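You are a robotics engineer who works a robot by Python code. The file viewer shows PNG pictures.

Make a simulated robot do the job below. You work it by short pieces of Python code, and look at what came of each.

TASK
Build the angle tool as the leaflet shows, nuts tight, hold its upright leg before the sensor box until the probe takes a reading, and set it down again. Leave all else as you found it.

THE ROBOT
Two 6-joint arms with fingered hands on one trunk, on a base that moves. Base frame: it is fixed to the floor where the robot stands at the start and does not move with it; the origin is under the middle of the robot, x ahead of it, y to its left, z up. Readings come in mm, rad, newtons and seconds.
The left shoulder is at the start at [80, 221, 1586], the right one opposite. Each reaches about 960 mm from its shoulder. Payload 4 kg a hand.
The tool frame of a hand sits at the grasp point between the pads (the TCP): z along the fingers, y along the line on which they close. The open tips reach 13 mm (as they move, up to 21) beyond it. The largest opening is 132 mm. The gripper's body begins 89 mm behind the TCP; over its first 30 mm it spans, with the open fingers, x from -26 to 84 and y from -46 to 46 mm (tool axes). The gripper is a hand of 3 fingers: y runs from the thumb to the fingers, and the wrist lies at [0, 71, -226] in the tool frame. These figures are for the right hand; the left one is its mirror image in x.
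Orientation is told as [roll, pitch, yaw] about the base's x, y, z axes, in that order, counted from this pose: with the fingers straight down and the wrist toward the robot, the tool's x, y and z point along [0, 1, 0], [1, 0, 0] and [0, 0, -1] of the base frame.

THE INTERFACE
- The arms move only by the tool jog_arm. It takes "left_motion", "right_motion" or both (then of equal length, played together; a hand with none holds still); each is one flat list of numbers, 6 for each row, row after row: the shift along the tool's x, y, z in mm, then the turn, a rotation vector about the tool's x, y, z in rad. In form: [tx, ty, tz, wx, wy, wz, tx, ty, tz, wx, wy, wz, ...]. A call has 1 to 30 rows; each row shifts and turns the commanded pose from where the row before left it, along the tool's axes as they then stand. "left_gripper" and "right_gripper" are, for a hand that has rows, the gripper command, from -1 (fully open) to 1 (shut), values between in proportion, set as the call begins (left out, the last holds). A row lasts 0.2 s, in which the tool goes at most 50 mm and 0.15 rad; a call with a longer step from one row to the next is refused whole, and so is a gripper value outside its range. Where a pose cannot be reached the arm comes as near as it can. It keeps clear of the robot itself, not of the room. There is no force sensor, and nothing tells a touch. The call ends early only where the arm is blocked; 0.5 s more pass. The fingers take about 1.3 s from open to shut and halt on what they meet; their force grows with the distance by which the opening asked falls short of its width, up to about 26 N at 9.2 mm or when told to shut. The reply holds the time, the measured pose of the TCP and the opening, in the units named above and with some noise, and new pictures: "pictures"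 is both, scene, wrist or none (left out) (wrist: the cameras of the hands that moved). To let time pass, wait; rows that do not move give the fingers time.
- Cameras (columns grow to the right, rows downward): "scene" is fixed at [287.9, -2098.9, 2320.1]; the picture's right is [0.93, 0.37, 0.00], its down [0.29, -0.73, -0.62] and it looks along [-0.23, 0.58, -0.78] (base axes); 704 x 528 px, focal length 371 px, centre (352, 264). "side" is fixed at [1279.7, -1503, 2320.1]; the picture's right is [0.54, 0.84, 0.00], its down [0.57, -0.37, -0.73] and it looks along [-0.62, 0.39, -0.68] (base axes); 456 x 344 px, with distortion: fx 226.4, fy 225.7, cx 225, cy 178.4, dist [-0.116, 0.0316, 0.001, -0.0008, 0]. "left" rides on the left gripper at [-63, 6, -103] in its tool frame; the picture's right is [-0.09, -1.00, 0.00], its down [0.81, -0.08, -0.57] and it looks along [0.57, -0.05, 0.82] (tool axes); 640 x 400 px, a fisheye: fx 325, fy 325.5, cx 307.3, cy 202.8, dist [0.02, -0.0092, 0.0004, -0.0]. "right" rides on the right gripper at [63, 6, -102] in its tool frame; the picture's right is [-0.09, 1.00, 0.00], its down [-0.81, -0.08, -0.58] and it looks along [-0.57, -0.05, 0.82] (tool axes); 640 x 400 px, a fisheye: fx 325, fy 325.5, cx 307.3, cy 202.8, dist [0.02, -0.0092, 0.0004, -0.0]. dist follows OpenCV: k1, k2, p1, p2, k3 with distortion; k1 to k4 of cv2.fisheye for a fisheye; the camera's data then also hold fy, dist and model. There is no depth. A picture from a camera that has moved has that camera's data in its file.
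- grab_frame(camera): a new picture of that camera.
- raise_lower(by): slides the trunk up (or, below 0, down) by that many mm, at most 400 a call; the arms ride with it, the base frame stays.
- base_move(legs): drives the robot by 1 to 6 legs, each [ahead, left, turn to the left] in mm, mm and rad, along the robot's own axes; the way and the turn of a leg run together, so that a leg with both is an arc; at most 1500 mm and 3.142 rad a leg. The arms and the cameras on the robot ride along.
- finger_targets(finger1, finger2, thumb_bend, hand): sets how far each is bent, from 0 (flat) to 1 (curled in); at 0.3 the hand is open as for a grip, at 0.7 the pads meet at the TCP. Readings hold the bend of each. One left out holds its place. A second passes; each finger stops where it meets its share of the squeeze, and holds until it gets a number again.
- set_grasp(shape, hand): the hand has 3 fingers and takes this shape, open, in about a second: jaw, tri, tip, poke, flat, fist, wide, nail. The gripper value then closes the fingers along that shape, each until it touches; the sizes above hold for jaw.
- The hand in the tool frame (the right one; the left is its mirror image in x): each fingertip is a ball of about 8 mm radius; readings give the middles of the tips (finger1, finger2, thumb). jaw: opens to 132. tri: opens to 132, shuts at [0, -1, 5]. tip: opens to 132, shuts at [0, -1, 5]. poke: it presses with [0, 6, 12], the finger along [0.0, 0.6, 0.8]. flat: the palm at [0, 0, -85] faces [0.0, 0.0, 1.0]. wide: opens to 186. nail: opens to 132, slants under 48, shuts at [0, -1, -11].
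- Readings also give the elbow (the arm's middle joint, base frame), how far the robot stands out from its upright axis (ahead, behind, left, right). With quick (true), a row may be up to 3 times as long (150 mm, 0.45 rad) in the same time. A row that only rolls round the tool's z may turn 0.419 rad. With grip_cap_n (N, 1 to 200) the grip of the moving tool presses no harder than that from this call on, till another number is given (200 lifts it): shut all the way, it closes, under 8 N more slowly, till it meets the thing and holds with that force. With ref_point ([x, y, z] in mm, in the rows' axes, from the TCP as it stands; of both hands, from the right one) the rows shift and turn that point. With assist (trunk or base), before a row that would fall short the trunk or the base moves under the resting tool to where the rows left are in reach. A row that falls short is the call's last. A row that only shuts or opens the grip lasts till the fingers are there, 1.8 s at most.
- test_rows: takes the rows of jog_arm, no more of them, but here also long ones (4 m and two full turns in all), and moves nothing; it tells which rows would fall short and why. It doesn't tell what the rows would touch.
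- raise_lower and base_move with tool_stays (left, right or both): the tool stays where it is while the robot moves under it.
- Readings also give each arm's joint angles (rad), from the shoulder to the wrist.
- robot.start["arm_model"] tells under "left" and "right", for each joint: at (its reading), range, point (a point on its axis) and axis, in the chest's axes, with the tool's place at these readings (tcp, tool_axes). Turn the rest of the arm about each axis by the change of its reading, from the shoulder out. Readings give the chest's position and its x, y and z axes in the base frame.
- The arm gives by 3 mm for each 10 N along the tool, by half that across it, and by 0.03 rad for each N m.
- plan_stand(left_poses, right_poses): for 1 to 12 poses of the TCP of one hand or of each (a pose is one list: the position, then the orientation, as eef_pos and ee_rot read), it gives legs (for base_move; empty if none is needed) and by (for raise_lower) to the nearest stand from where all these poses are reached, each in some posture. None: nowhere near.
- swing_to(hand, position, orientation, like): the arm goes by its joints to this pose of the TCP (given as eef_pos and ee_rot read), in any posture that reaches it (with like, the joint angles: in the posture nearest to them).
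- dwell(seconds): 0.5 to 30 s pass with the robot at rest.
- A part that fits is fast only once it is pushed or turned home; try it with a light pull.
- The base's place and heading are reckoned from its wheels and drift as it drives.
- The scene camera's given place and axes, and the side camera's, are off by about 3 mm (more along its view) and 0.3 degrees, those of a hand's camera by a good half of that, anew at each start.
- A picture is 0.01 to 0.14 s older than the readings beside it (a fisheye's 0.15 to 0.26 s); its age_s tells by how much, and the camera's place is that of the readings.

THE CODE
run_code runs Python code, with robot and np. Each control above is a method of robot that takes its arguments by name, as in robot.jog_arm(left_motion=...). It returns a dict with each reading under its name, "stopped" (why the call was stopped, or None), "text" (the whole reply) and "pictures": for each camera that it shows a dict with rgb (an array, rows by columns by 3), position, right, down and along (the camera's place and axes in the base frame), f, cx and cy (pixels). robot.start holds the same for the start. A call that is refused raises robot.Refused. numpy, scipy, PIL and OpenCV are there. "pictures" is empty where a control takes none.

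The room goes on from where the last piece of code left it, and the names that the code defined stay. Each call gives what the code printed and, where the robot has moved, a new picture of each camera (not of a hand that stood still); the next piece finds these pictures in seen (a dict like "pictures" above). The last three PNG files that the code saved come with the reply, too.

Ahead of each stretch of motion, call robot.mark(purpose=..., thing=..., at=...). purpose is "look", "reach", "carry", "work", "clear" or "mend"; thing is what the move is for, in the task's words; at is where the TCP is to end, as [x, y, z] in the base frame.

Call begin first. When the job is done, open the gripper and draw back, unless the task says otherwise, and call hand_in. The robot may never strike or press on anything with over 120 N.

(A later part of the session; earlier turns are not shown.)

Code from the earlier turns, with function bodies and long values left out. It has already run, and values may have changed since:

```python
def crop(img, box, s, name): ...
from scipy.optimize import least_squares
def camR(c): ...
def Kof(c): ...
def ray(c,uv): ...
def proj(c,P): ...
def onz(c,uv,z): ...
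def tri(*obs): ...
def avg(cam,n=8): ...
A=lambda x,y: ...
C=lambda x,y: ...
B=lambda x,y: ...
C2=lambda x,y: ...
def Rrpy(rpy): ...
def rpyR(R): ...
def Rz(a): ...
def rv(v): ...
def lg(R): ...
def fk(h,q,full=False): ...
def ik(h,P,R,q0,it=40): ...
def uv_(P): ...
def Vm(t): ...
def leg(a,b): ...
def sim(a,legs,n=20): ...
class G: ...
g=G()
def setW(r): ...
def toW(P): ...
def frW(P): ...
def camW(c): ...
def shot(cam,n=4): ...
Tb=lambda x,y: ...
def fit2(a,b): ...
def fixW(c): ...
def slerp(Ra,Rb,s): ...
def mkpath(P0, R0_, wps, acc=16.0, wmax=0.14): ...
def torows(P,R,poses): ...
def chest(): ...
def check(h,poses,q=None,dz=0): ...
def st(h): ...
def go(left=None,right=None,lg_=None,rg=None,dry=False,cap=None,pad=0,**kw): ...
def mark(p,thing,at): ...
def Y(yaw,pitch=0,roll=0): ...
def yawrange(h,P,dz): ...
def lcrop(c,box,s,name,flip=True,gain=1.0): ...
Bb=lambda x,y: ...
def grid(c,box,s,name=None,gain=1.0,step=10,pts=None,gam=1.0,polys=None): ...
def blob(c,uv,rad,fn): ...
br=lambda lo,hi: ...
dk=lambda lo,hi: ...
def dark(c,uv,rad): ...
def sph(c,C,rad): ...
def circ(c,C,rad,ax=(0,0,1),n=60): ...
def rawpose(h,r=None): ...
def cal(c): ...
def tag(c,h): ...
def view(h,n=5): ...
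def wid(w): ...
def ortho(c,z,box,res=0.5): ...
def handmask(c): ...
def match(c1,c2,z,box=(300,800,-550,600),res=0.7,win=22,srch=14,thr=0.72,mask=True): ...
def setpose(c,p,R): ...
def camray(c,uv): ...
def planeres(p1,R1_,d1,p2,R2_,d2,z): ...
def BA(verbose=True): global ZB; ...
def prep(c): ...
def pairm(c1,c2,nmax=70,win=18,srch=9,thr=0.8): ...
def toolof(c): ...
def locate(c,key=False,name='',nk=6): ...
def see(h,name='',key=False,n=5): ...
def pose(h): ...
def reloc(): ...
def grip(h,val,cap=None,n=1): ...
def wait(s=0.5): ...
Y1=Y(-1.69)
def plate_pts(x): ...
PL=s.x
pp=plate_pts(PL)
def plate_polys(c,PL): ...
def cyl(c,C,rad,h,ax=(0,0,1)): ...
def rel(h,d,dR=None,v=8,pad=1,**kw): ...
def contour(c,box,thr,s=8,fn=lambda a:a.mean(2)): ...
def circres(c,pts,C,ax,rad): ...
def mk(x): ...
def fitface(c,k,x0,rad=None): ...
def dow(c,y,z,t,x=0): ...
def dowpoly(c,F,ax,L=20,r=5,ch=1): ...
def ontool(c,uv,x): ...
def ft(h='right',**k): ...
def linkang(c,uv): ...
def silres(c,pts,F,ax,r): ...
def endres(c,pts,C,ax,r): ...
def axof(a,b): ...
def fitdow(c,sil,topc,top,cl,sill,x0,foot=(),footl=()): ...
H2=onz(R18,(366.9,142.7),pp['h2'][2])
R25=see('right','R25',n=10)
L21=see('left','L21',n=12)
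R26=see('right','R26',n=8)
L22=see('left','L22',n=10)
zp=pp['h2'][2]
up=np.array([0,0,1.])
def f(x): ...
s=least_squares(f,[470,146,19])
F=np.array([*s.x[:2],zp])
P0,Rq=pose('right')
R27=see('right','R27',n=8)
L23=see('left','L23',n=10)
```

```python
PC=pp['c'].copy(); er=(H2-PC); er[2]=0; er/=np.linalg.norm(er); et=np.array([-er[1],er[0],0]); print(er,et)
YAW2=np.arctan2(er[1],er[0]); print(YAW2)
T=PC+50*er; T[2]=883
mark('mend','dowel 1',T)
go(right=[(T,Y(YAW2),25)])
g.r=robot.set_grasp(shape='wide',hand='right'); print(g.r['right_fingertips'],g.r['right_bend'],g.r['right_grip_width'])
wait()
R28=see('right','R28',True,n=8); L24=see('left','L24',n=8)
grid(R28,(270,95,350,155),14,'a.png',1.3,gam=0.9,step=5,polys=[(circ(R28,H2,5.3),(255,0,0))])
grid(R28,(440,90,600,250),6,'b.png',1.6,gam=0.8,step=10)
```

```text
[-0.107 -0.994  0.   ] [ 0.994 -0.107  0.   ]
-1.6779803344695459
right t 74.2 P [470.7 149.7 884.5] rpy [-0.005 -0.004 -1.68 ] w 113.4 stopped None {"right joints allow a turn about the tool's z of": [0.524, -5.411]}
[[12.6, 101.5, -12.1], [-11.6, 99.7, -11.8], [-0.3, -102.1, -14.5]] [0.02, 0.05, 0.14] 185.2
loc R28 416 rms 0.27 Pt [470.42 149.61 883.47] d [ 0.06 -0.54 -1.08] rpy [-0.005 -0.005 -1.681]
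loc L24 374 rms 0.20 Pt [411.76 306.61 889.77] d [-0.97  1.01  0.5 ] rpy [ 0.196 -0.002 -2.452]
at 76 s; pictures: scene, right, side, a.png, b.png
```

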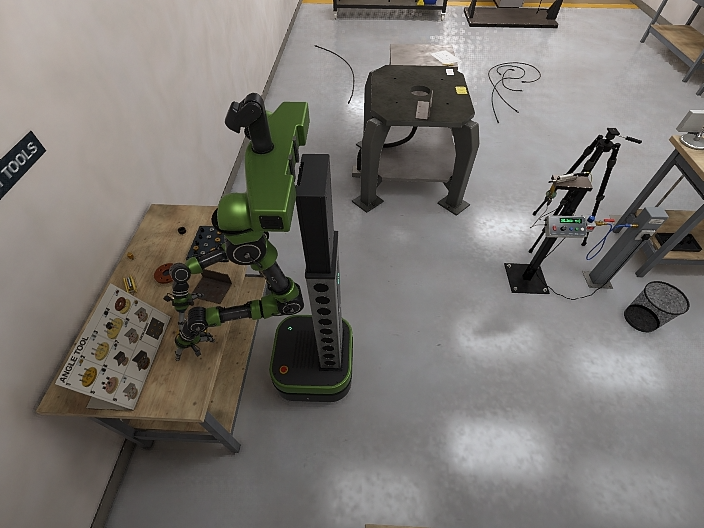

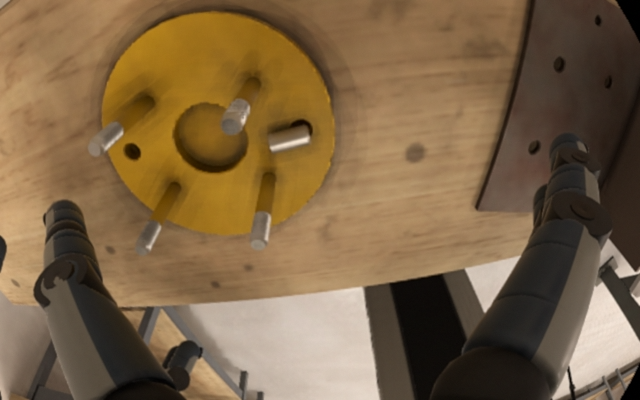

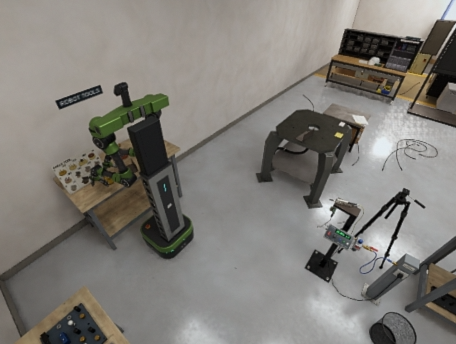

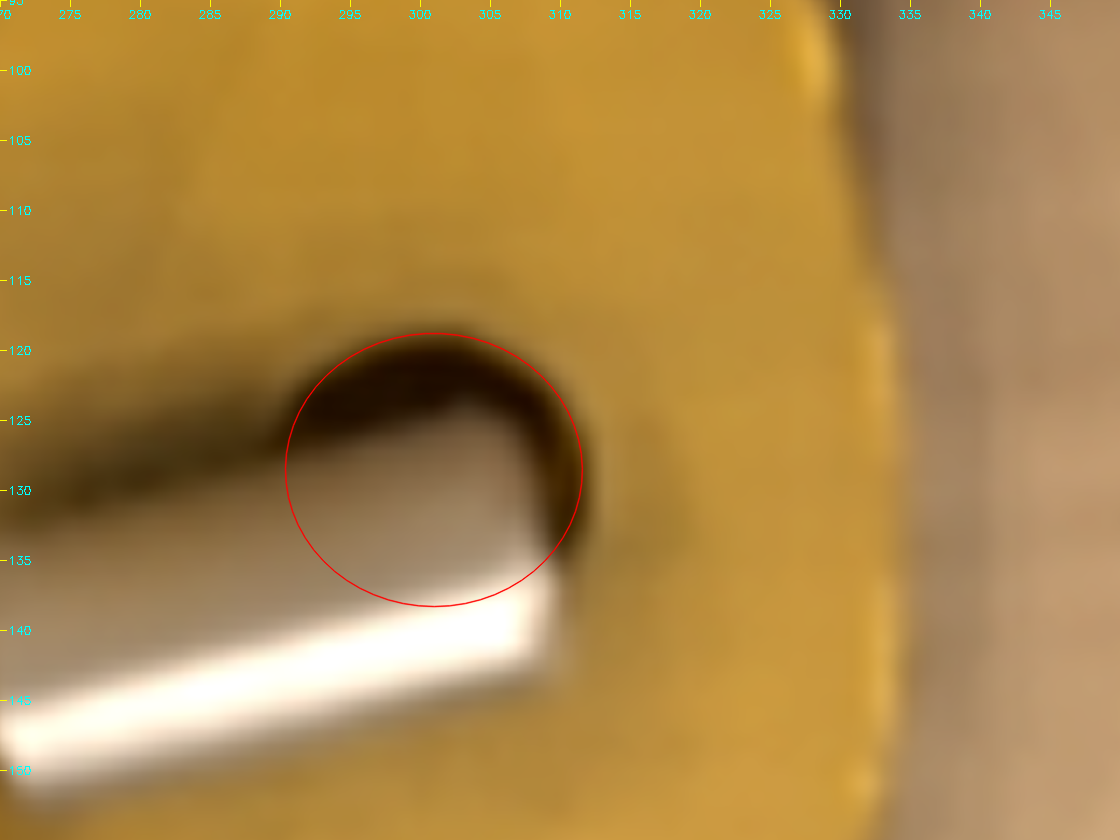

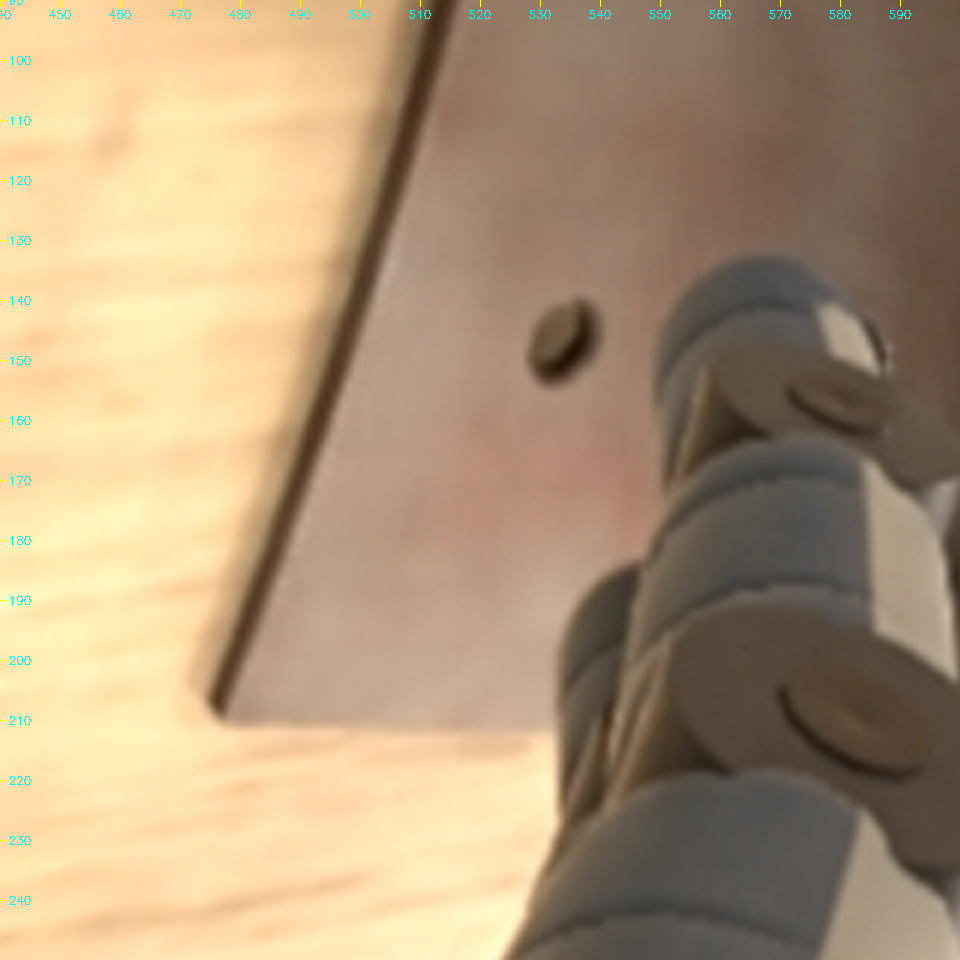

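```python
linkang(R28,(580,157.5))
def lying(c,sil,ends,x0,r=4.75,L=20,z=None):
    z=(zp if z is None else z)+r
    def mk(x): return np.array([x[0],x[1],z]),np.array([np.cos(x[2]),np.sin(x[2]),0])
    def f(x):
        C_,a=mk(x); return np.r_[silres(c,sil,C_,a,x[3]),endres(c,[ends[0]],C_-a*x[4]/2,a,x[3]-0.8),endres(c,[ends[1]],C_+a*x[4]/2,a,x[3]-0.8)]
    s=least_squares(f,[*x0,r,L]); print(s.x,s.fun.round(2)); return mk(s.x)
Cd,ad=lying(R28,[(275,131.2),(290,127.8),(300,125.3),(275,152.2),(290,148.7),(305,145)],[(268.5,145),(309.5,137)],[470,157,-1.55])
print('r,t of centre',(Cd-PC)@er,(Cd-PC)@et,'dir',ad@er,ad@et)
grid(R28,(250,95,350,165),12,'a.png',1.3,gam=0.9,step=5,polys=[(circ(R28,H2,5.3),(255,0,0)),(circ(R28,PC,65),(255,0,0))]+dowpoly(R28,Cd-10*ad,ad,r=4.75))
```

```text
[ 22.     86.386 -34.395] [ -0.15 102.2  -12.2 ] -35.469325943924474 27.25256922978863
[468.766 156.933  -1.533   5.022  20.227] [ 0.08 -0.06 -0.02  0.01  0.05 -0.05  0.01  0.  ]
r,t of centre 42.22507208014945 -2.5477801217652476 dir 0.9894850159153201 0.14463541502363336
at 76 s; pictures: a.png
```

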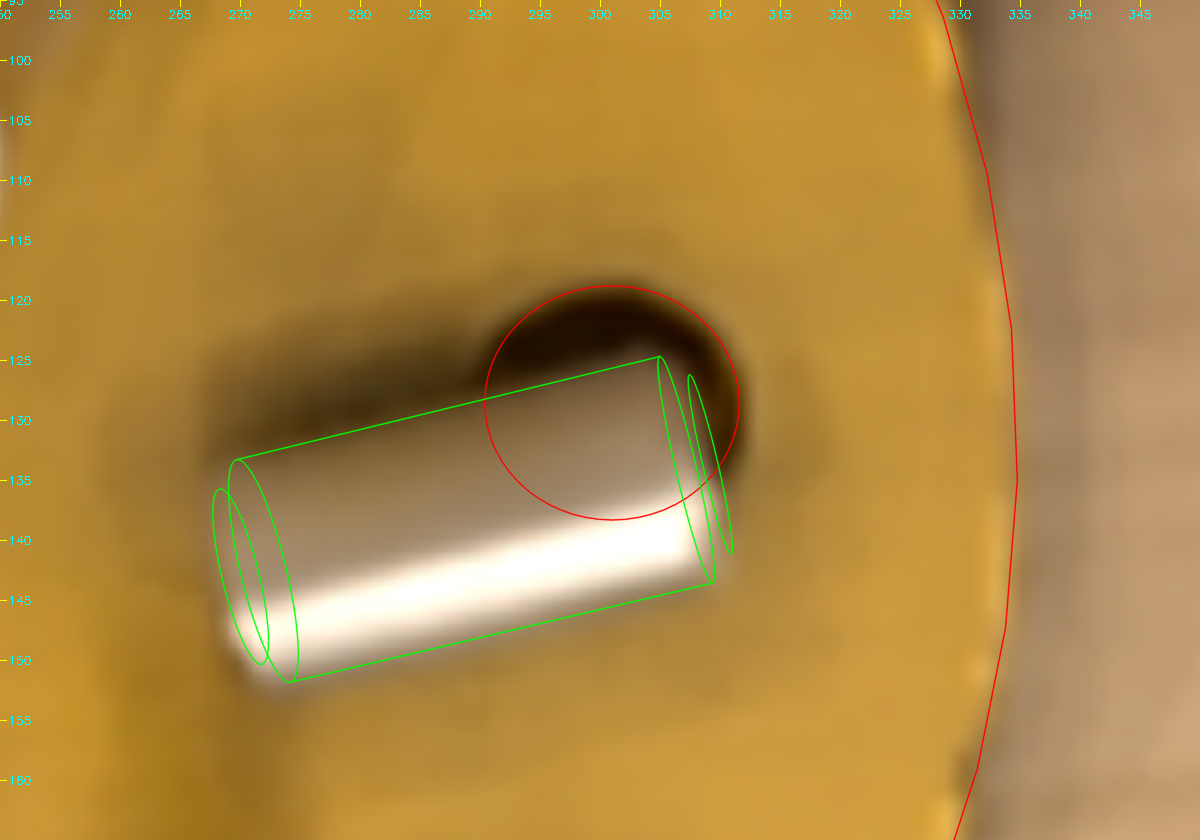

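```python
def handpose(st_,sf,ht,hf,lat=0.,yaw=-1.58,C0=None,a=None):
    C0=Cd0 if C0 is None else C0; a=ad0 if a is None else a; n=np.array([-a[1],a[0],0])
    sep=np.hypot(sf-st_,ht-hf); w=sep-16.5; tilt=np.arctan2(ht-hf,sf-st_)-0.6/sep
    R=Y(yaw)@rv([tilt,0,0]); tt=np.array([0,-(w/2+8.7),4.4]); Tw=C0+a*st_+n*lat; Tw[2]=zp+ht
    return Tw-R@tt,R,w
Cd0,ad0=Cd.copy(),ad.copy()
T,Rn,w=handpose(-21,30.5,11.3,4.2,yaw=-1.56); print(T,w,rpyR(Rn),T+Rn@[0,w/2+7.8,5])
mark('mend','dowel 1',T)
go(right=[(T+[0,0,24],Rn,4,3),(T,Rn,7)],rg=wid(w),pad=1,cap=15); print(g.r['right_fingertips'])
R29=see('right','R29',n=6); L25=see('left','L25',n=6)
for t in R29['tips']: p=R29['Pt']+R29['Rt']@t-Cd0; print('s,lat,h',p@ad0,p@np.array([-ad0[1],ad0[0],0]),p[2]+Cd0[2]-zp)
grid(R29,(200,100,420,240),6,'a.png',1.4,gam=0.9,polys=dowpoly(R29,Cd-10*ad,ad))
grid(L25,(180,230,290,320),10,'b.png',2.2,gam=1.0,polys=dowpoly(L25,Cd-10*ad,ad))
```

```text
[468.259 151.133 846.821] 35.48711378793787 [ 0.     0.125 -1.56 ] [468.525 126.418 838.664]
right t 77.8 P [469.8 151.6 849.6] rpy [ 0.     0.127 -1.553] w 61.3 stopped None {"right joints allow a turn about the tool's z of": [0.698, -5.236]}
[[11.9, 38.8, 5.4], [-11.7, 40.5, 6.1], [-0.3, -39.6, 3.9]]
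loc R29 367 rms 0.26 Pt [469.05 151.51 848.85] d [-0.62 -0.34 -0.6 ] rpy [ 0.001  0.128 -1.554]
loc L25 372 rms 0.20 Pt [411.72 306.53 889.79] d [-0.98  1.02  0.52] rpy [ 0.196 -0.001 -2.452]
s,lat,h 43.47454634979946 11.160409585258652 4.103233861491276
s,lat,h 44.55624212560197 -12.467709760307796 3.16413299349108
s,lat,h -34.34394013057262 0.6421495541478325 15.56182748471042
at 78 s; pictures: scene, right, side, a.png, b.png
```

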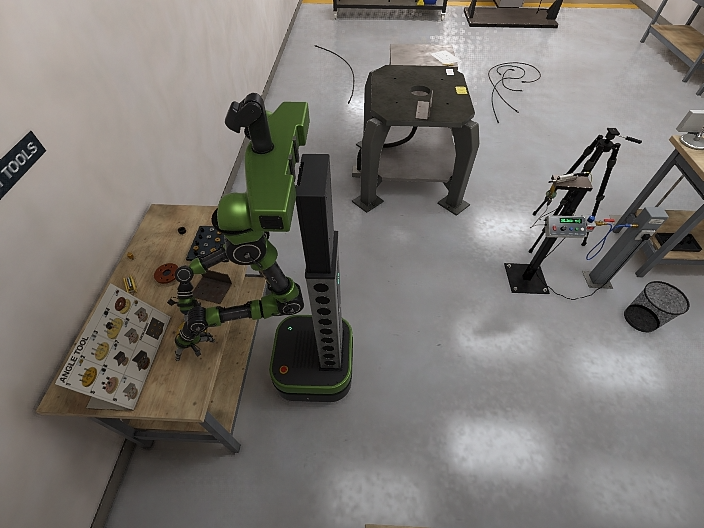

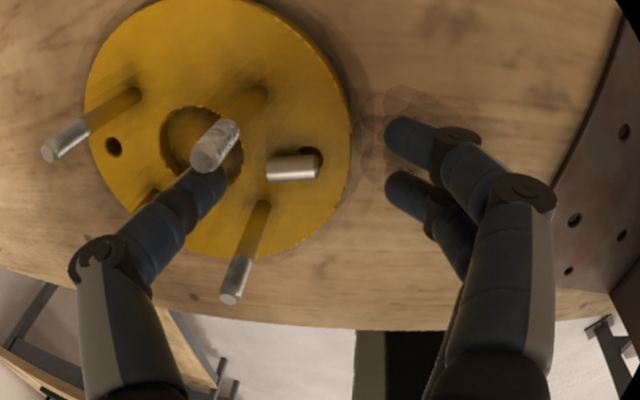

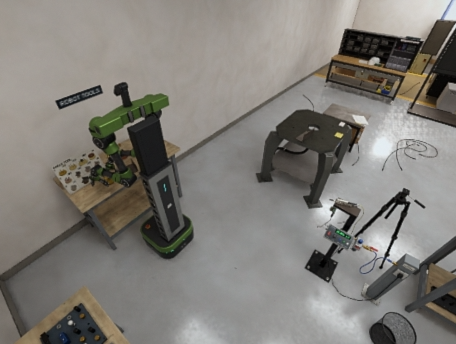

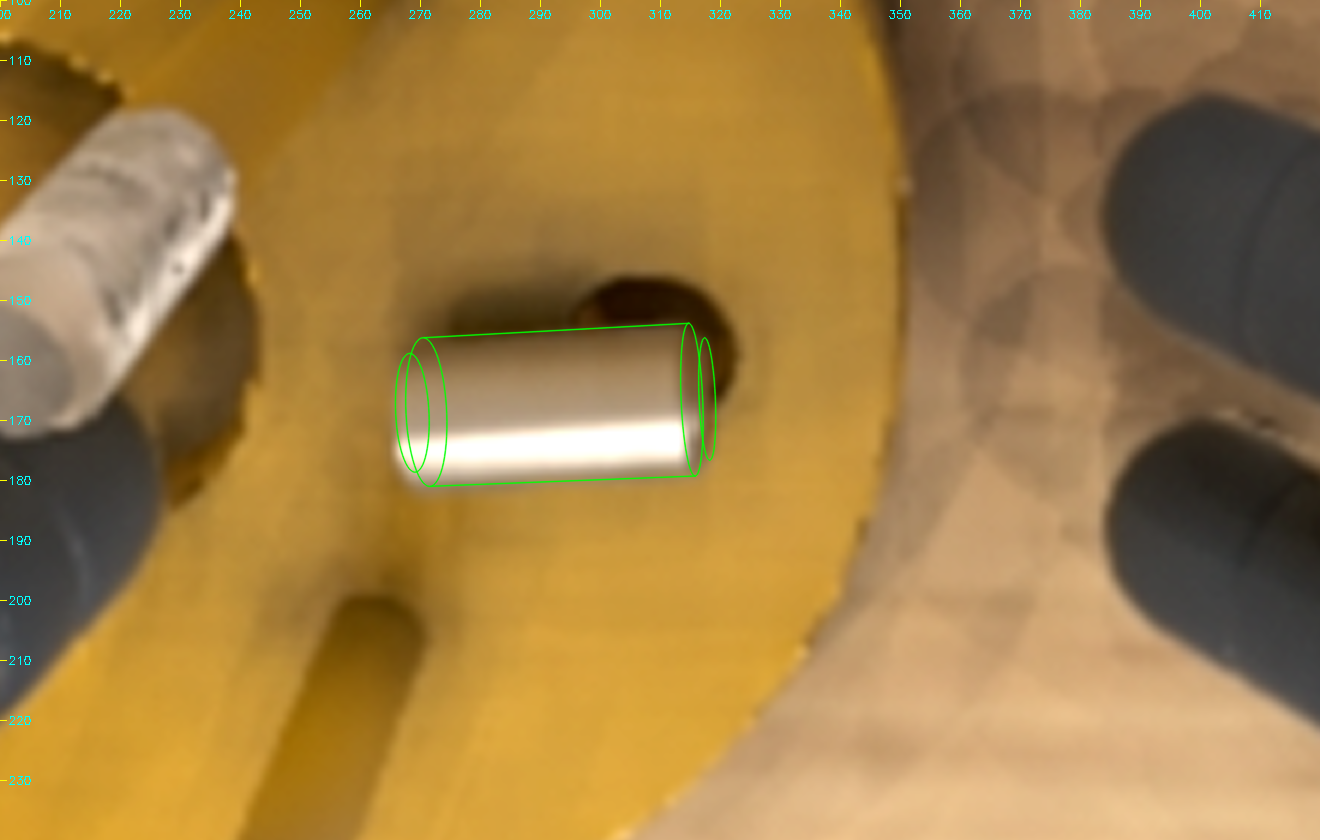

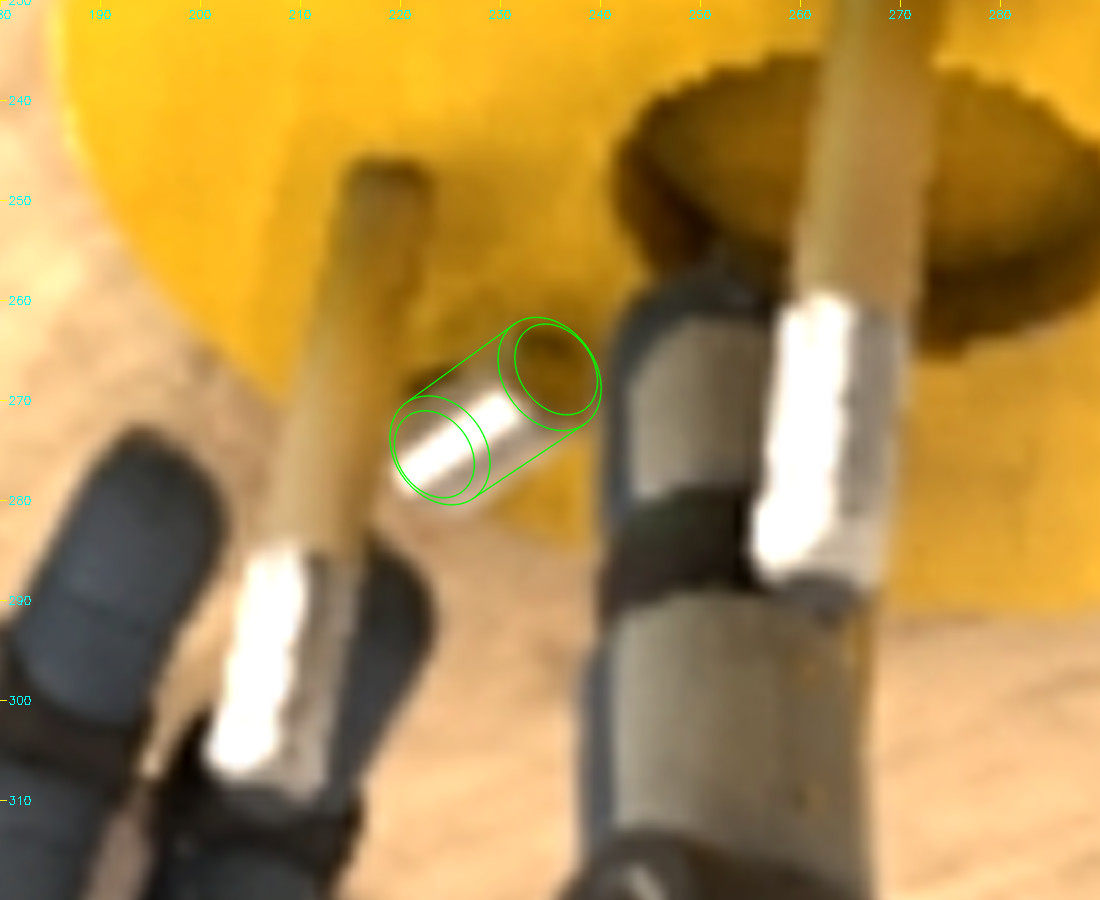

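```python
def widw(w): return 1-2*w/185.0
def tipsl(c):
    for t in c['tips']: p=c['Pt']+c['Rt']@t-Cd0; print('  s,lat,h %.1f %.1f %.1f'%(p@ad0,p@np.array([-ad0[1],ad0[0],0]),p[2]+Cd0[2]-zp))
T,Rn,w=handpose(-20.5,31,11.0,4.2,yaw=-1.55)
go(right=[(T,Rn,4)],rg=widw(w),pad=3); print(g.r['right_fingertips'])
R30=see('right','R30',n=6); L26=see('left','L26',n=6); tipsl(R30)
grid(R30,(200,100,420,240),6,'a.png',1.4,gam=0.9,polys=dowpoly(R30,Cd-10*ad,ad))
grid(L26,(180,230,290,320),10,'b.png',2.2,gam=1.0,polys=dowpoly(L26,Cd-10*ad,ad))
```

```text
right t 79.1 P [469.1 150.8 846.5] rpy [ 0.001  0.118 -1.555] w 34.4 stopped None {"right joints allow a turn about the tool's z of": [0.698, -5.236]}
[[11.9, 23.9, 3.8], [-12.1, 24.6, 4.9], [0.4, -23.1, 3.2]]
loc R30 339 rms 0.24 Pt [468.85 150.67 846.68] d [ 0.11 -0.47  0.22] rpy [ 0.     0.118 -1.555]
loc L26 372 rms 0.20 Pt [411.78 306.54 889.8 ] d [-0.96  0.94  0.54] rpy [ 0.196 -0.001 -2.452]
  s,lat,h 29.8 11.2 5.6
  s,lat,h 29.8 -12.8 4.4
  s,lat,h -17.0 0.8 11.8
at 79 s; pictures: scene, right, side, a.png, b.png
```

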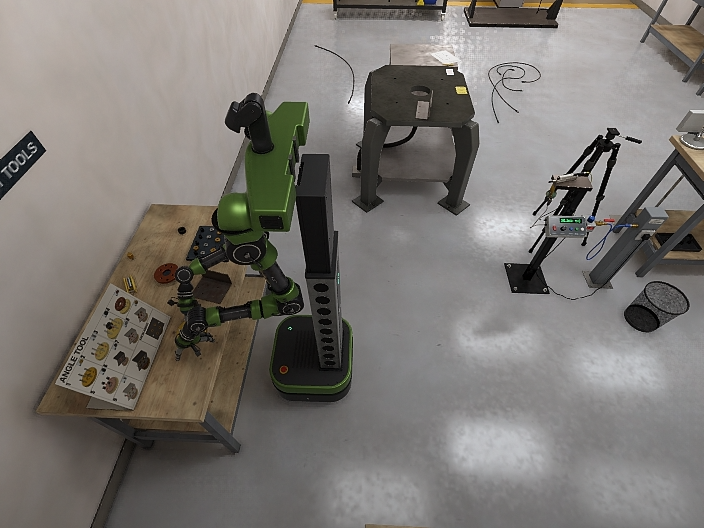

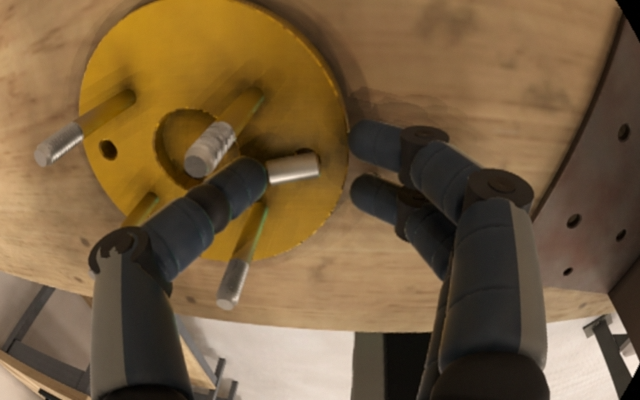

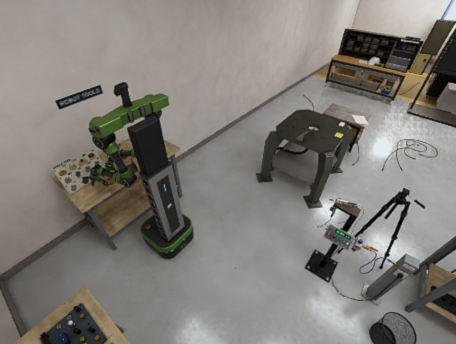

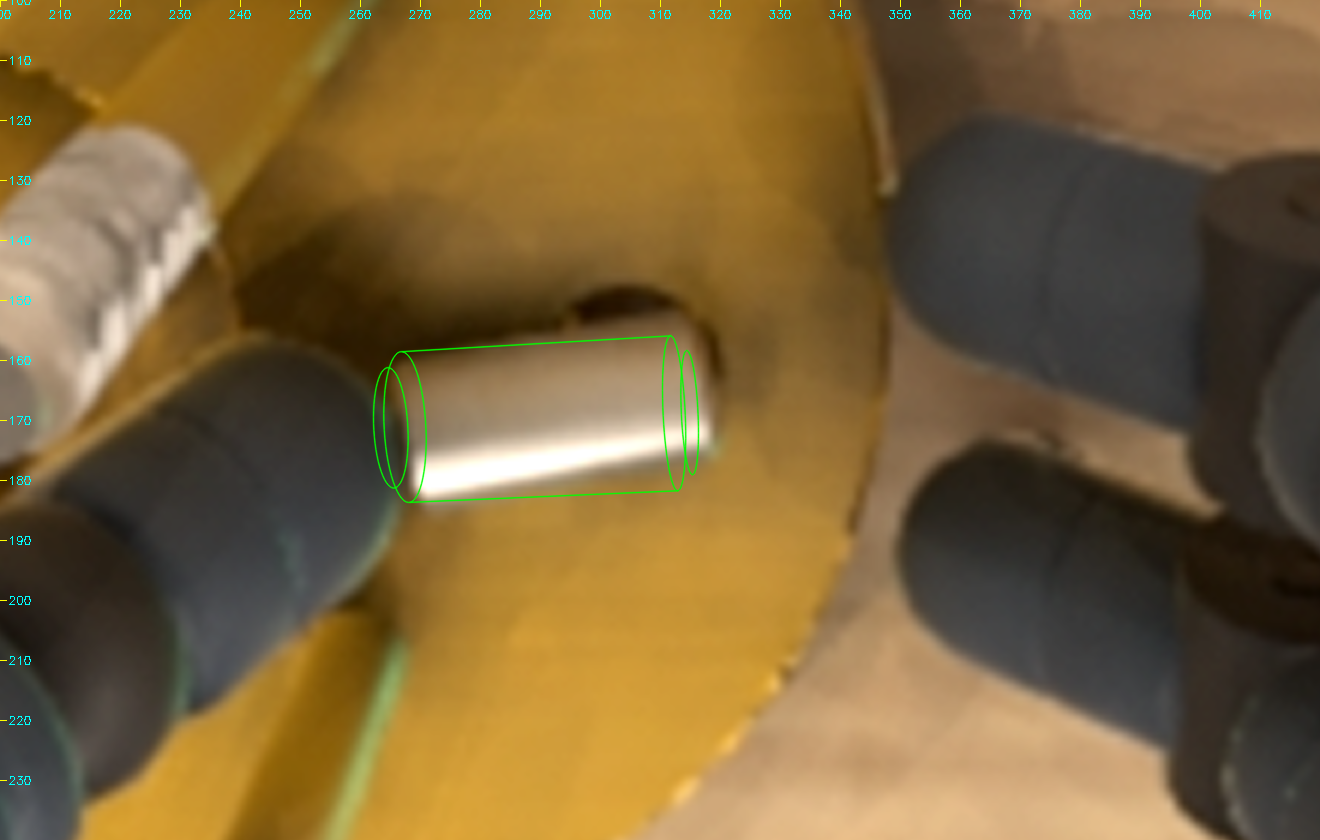

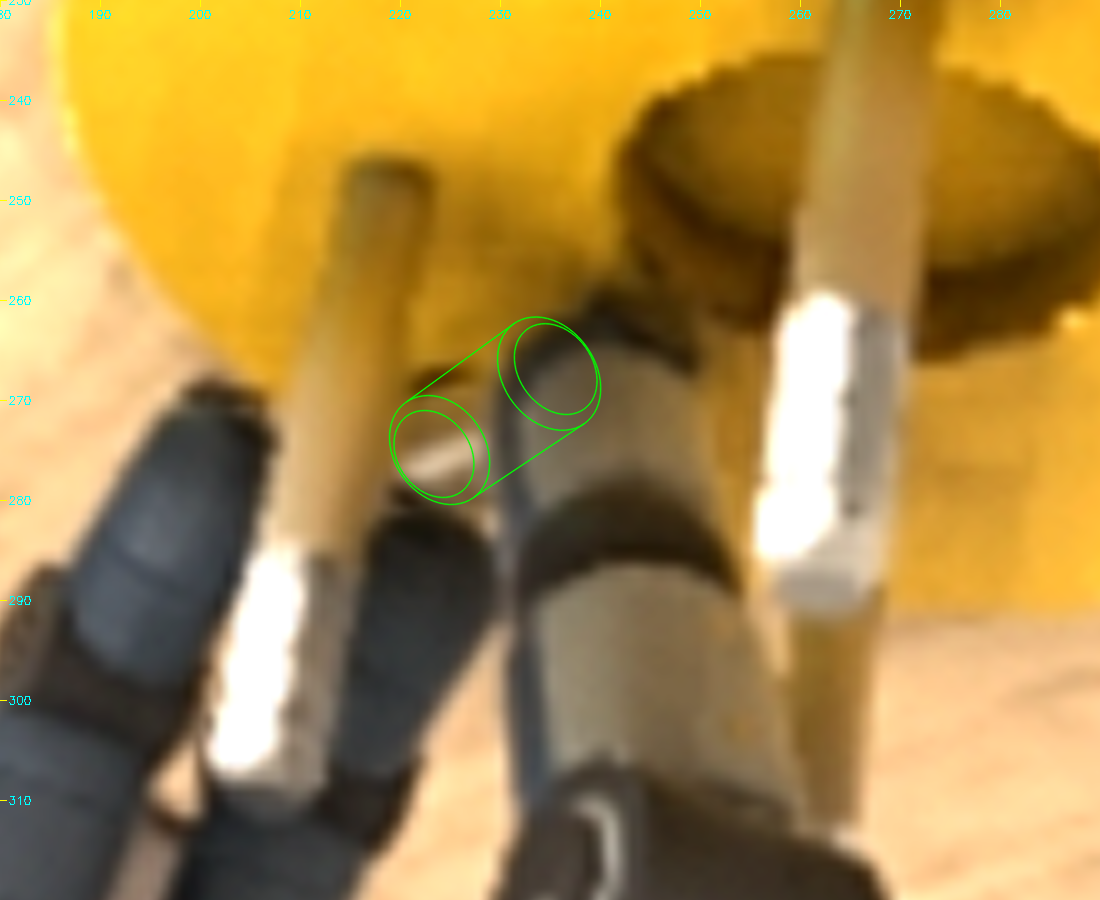

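```python
def lying2(c,sil,end,x0,z=None):
    z=(zp if z is None else z)+5
    def mk(x): return np.array([x[0],x[1],z]),np.array([np.cos(x[2]),np.sin(x[2]),0])
    def f(x):
        C_,a=mk(x); return np.r_[silres(c,sil,C_,a,5),endres(c,[end],C_+a*10,a,4.1)]
    s=least_squares(f,x0); C_,a=mk(s.x); n0=np.array([-ad0[1],ad0[0],0])
    print(s.x,s.fun.round(2),'s,lat %.1f %.1f'%((C_-Cd0)@ad0,(C_-Cd0)@n0),'heading %.3f'%(s.x[2]+1.533)); return C_,a
Cd,ad=lying2(R30,[(275,158.3),(290,155.8),(305,153),(275,183.5),(290,181),(308,177.8)],(319.5,165),[469,155.5,-1.45])
```

```text
[469.775 155.677  -1.404] [-0.1  -0.2  -0.15 -0.1  -0.13 -0.26  0.02] s,lat 1.3 1.0 heading 0.129
at 79 s; pictures: none, as the robot has not moved
```

```python
n0=np.array([-ad0[1],ad0[0],0])
def thumbto(ds,dlat,dh,tilt,yaw,c,v=3,pad=2,**k):
    P0,Rq=pose('right'); tt=np.array(g.r['right_fingertips'][2]); tt[0]=0
    Tw=P0+Rq@tt+ad0*ds+n0*dlat+[0,0,dh]; Rn=Y(yaw)@rv([tilt,0,0]); go(right=[(Tw-Rn@tt,Rn,v)],pad=pad,**k)
thumbto(9,1.7,0.2,0.19,-1.53,R30)
R31=see('right','R31',n=6); tipsl(R31)
grid(R31,(230,120,400,220),8,'a.png',1.4,gam=0.9)
```

```text
right t 81.1 P [471.4 141.2 844.9] rpy [-0.003  0.194 -1.528] w 35.7 stopped None {"right joints allow a turn about the tool's z of": [0.873, -5.236]}
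loc R31 366 rms 0.26 Pt [471.06 141.77 845.54] d [0.31 0.19 0.58] rpy [-0.002  0.194 -1.528]
  s,lat,h 39.8 13.6 0.9
  s,lat,h 40.0 -10.1 1.1
  s,lat,h -12.8 1.7 12.8
at 81 s; pictures: scene, right, side, a.png
```

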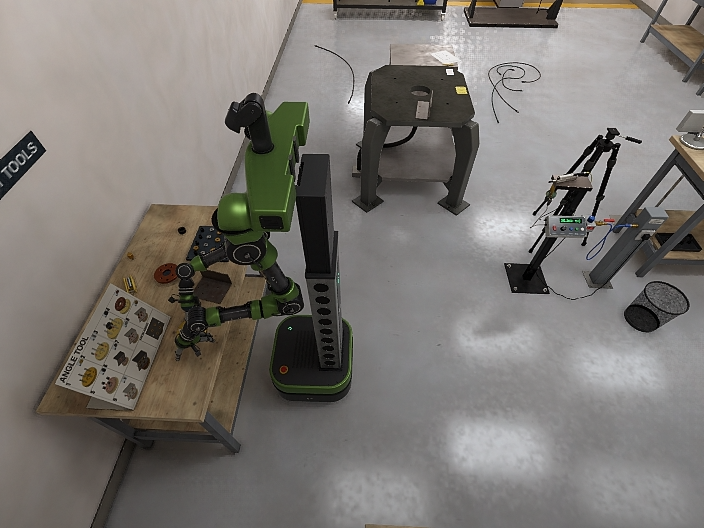

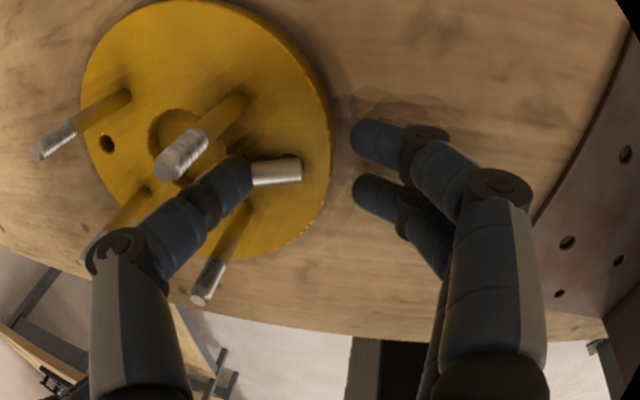

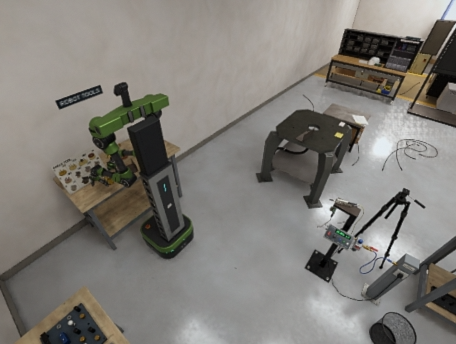

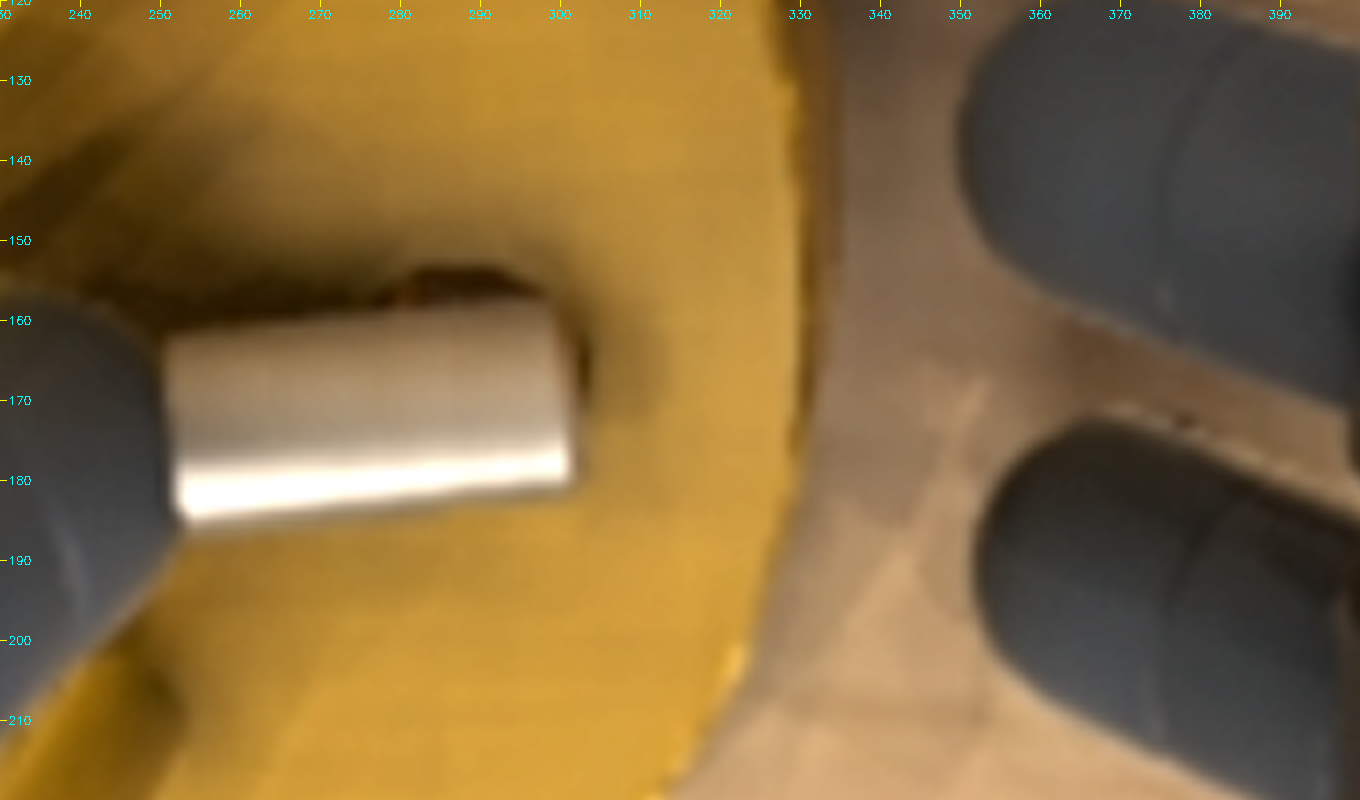

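```python
print(g.r['right_fingertips'])
L27=see('left','L27',n=8)
grid(R31,(20,0,360,320),3.5,'a.png',1.3,gam=0.9,step=20,polys=plate_polys(R31,PL)+[circ(R31,PC,65)])
grid(L27,(170,170,370,350),6,'b.png',1.8,gam=1.0,polys=plate_polys(L27,PL)+[circ(L27,PC,65)])
```

```text
[[11.8, 26.1, 5.2], [-11.9, 26.2, 5.1], [0.1, -27.8, 3.7]]
loc L27 378 rms 0.22 Pt [411.73 306.74 889.66] d [-0.97  0.94  0.38] rpy [ 0.196 -0.002 -2.452]
at 81 s; pictures: a.png, b.png
```

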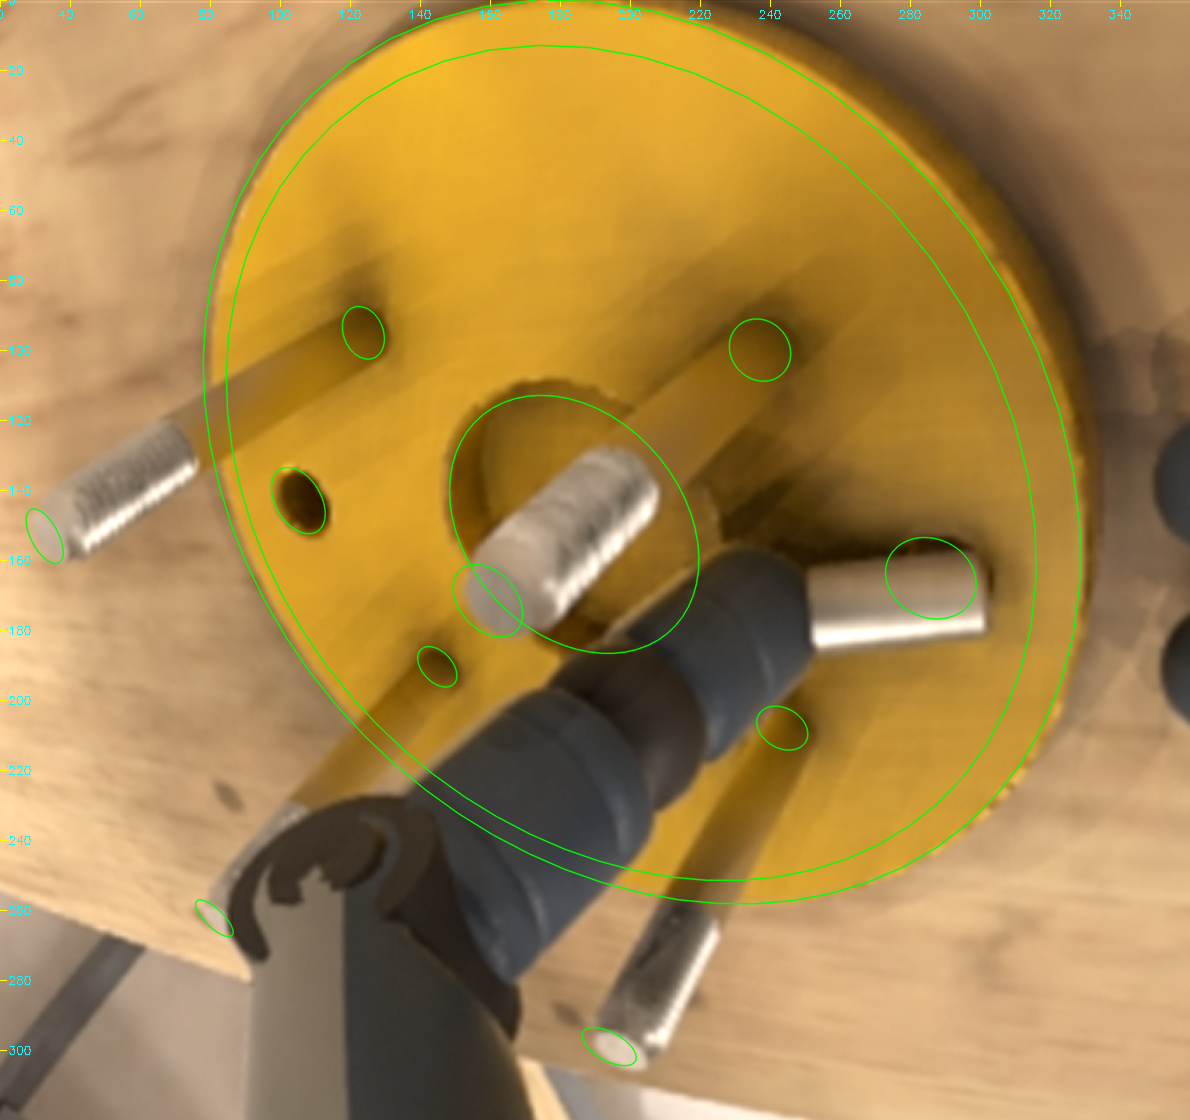

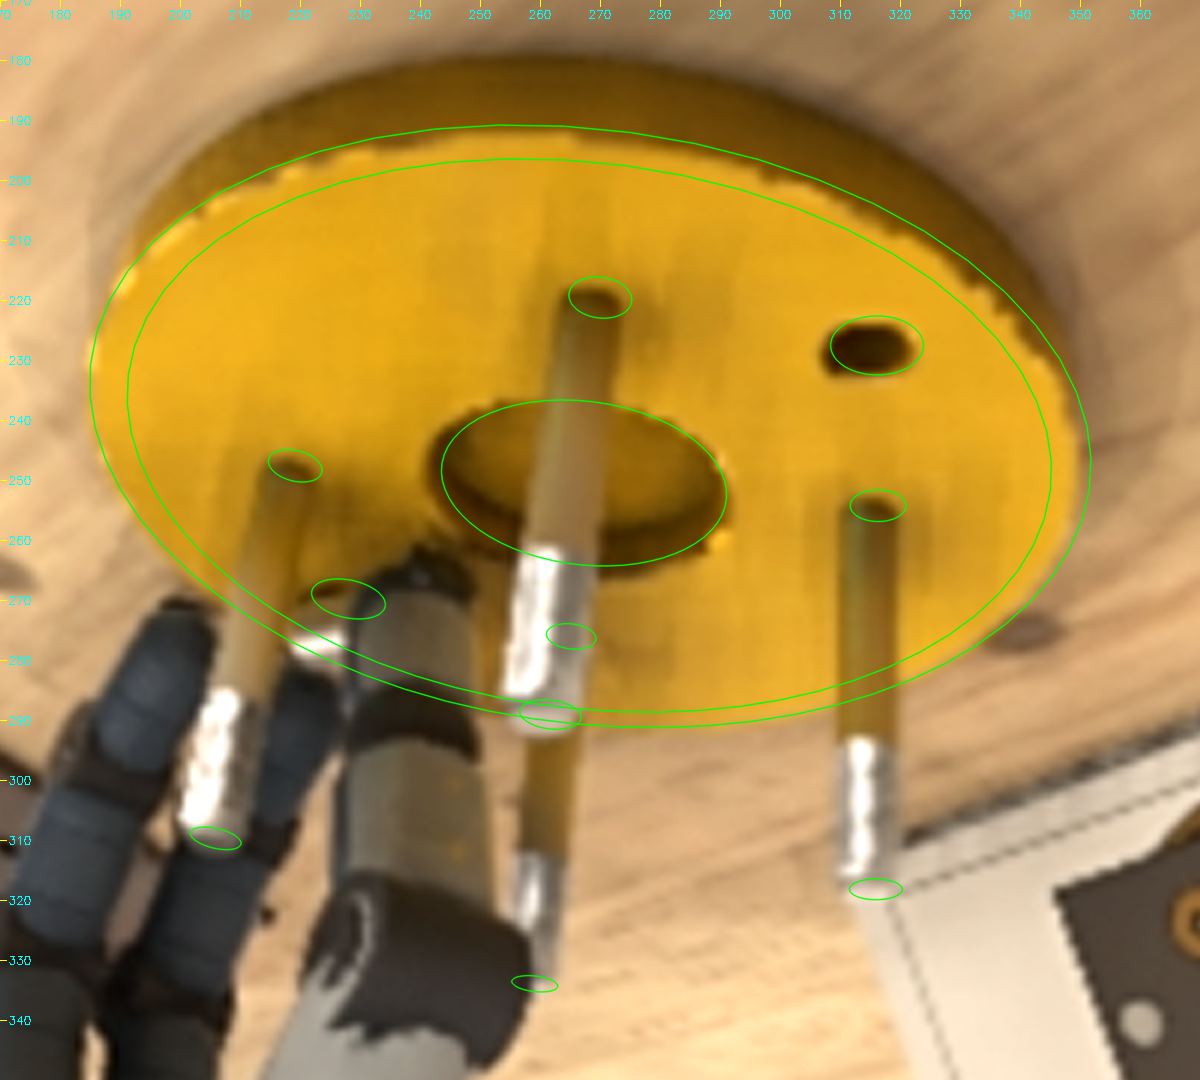

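```python
def refit_plate(obs,PL0):
    def f(x):
        q=PL0.copy(); q[:3]=x; P_=plate_pts(q); return np.concatenate([proj(c,P_[k])-uv for c,k,uv in obs])
    s=least_squares(f,PL0[:3]); q=PL0.copy(); q[:3]=s.x; print('plate',q[:3],q[:3]-PL0[:3],'res',np.abs(s.fun).max().round(2)); return q
PL2=refit_plate([(R31,'h1',(106.8,143.3)),(R31,'sc',(163.5,171.5)),(R31,'sd',(197.3,299.5)),(R31,'sb',(34,153)),(L27,'h1',(314.3,228.3)),(L27,'sa',(260.3,290))],PL)
H2n=H2+(plate_pts(PL2)['h2']-pp['h2']); print((H2n-Cd0)@ad0,(H2n-Cd0)@n0)
def f(x):
    F=H2n+ad0*x[0]+n0*x[1]+[0,0,x[2]]; a=-(ad0*np.cos(x[3])+n0*np.sin(x[3]))*np.cos(x[4])+np.array([0,0,np.sin(x[4])])
    g.F,g.a=F,a
    return np.r_[silres(R31,[(256,161.3),(275,159.3),(292,157.3),(258,186.3),(278,184.8),(298,182.7)],F,a,5),endres(R31,[(301.5,170)],F+a,a,5),x[1]*1,(x[2]-(5-9.5*np.sin(x[4])))*2,(F+20*a-(R31['Pt']+R31['Rt']@np.array([0,-27.8,3.7])))@n0*0.3]
s=least_squares(f,[4.5,0,4.5,0.03,0.05]); print(s.x,s.fun.round(2))
grid(R31,(220,130,340,210),10,'a.png',1.4,gam=0.9,polys=dowpoly(R31,g.F,g.a)+[(circ(R31,H2n,5.3),(255,0,0)),(sph(R31,R31['Pt']+R31['Rt']@np.array([0,-27.8,3.7]),8.5),(0,200,255))])
```

```text
plate [475.851 197.245  -0.111] [ 0.034 -1.398  0.002] res 0.45
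7.663870096169244 1.7326174315279559
[ 5.893 -0.053  3.494  0.032  0.161] [-0.01 -0.03  0.06 -0.03  0.13  0.04  0.01 -0.05  0.03 -0.16]
at 81 s; pictures: a.png
```

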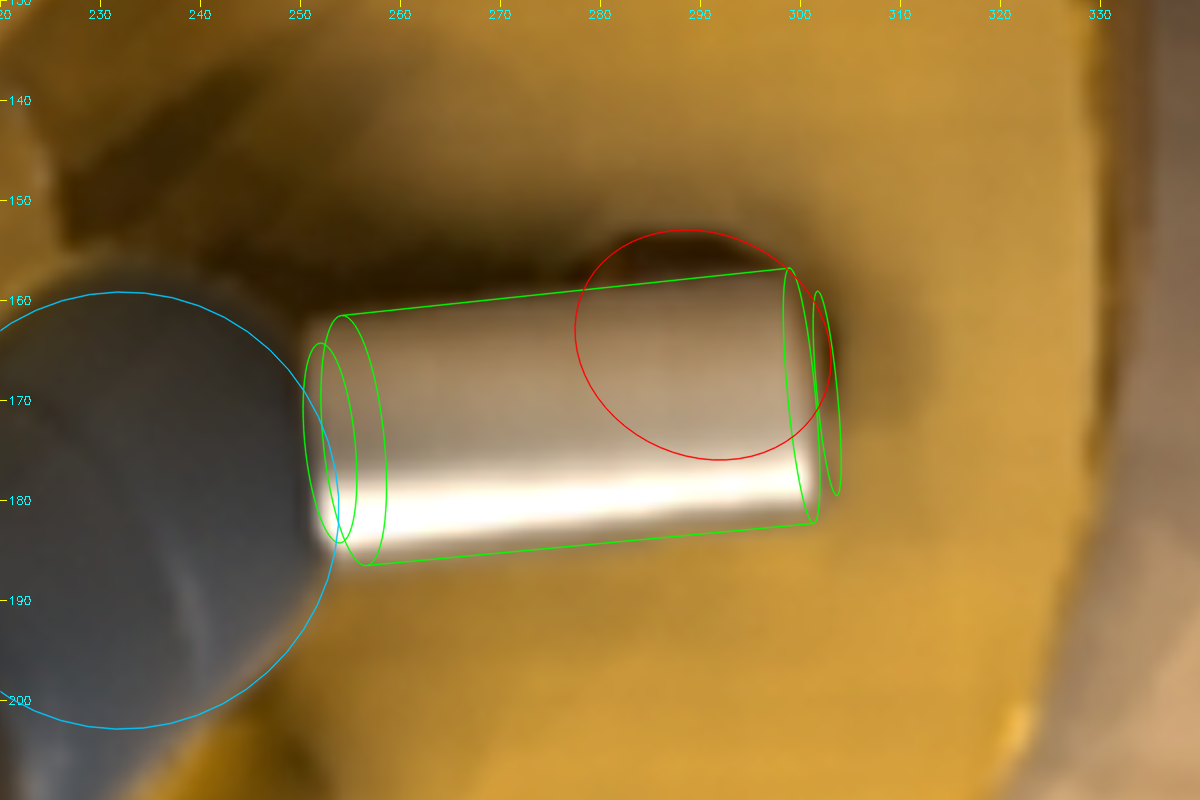

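```python
P0,Rq=pose('right'); TT=np.array([0,-27.8,3.7]); TH0=P0+Rq@TT; PIV=TH0+ad0*25.7-[0,0,13.1]
def arc(th,extra=0.):
    ph=np.interp(th,[9,30,52,72,88],[0,7,14,20,22]); q=min(4.7,4-8.5*np.radians(th-13-ph)); Tt=4.2+q; t=np.radians(th); Lr=27.4-extra
    C_=PIV+ad0*(-Lr*np.cos(t)+Tt*np.sin(t))+np.array([0,0,Lr*np.sin(t)+Tt*np.cos(t)]); R=Y(-1.528)@rv([0.194+np.radians(ph),0,0])
    return C_-R@TT,R
print(arc(9)[0]-P0)
def runposes(h,ps,pad=1,**a):
    P,R=pose(h); rows=np.r_[torows(P,R,ps),np.zeros((pad,6))]
    g.r=robot.jog_arm(**{h+'_motion':[round(float(x),5) for x in rows.ravel()]},**a); st(h)
print(check('right',[arc(t) for t in (20,40,60,88)]))
mark('mend','dowel 1',arc(88)[0])
runposes('right',[arc(t,0.5) for t in (13,18,24,30,35)])
R32=see('right','R32',n=6); L28=see('left','L28',n=6); tipsl(R32)
grid(R32,(200,110,360,220),8,'a.png',1.4,gam=0.9,polys=[(circ(R32,H2n,5.3),(255,0,0))])
grid(L28,(190,240,280,320),10,'b.png',2.2,gam=1.0)
```

```text
[ 0.004 -0.012 -0.133]
{'margin': np.float64(0.82), 'err': np.float64(0.0), 'dq': np.float64(0.15), 'q': array([-0.38,  0.19,  0.  ,  1.15,  1.34, -1.19,  1.43])}
right t 82.7 P [471.8 135.  849. ] rpy [ 0.003  0.34  -1.527] w 35.0 stopped None {"right joints allow a turn about the tool's z of": [0.873, -5.061]}
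loc R32 355 rms 0.23 Pt [470.95 134.8  848.25] d [-1.08 -0.76 -0.87] rpy [ 0.004  0.337 -1.528]
loc L28 372 rms 0.22 Pt [411.67 306.59 889.76] d [-0.89  0.94  0.47] rpy [ 0.196 -0.001 -2.452]
  s,lat,h 45.1 13.3 0.3
  s,lat,h 45.3 -10.4 0.3
  s,lat,h -5.3 1.3 19.5
at 83 s; pictures: scene, right, side, a.png, b.png
```

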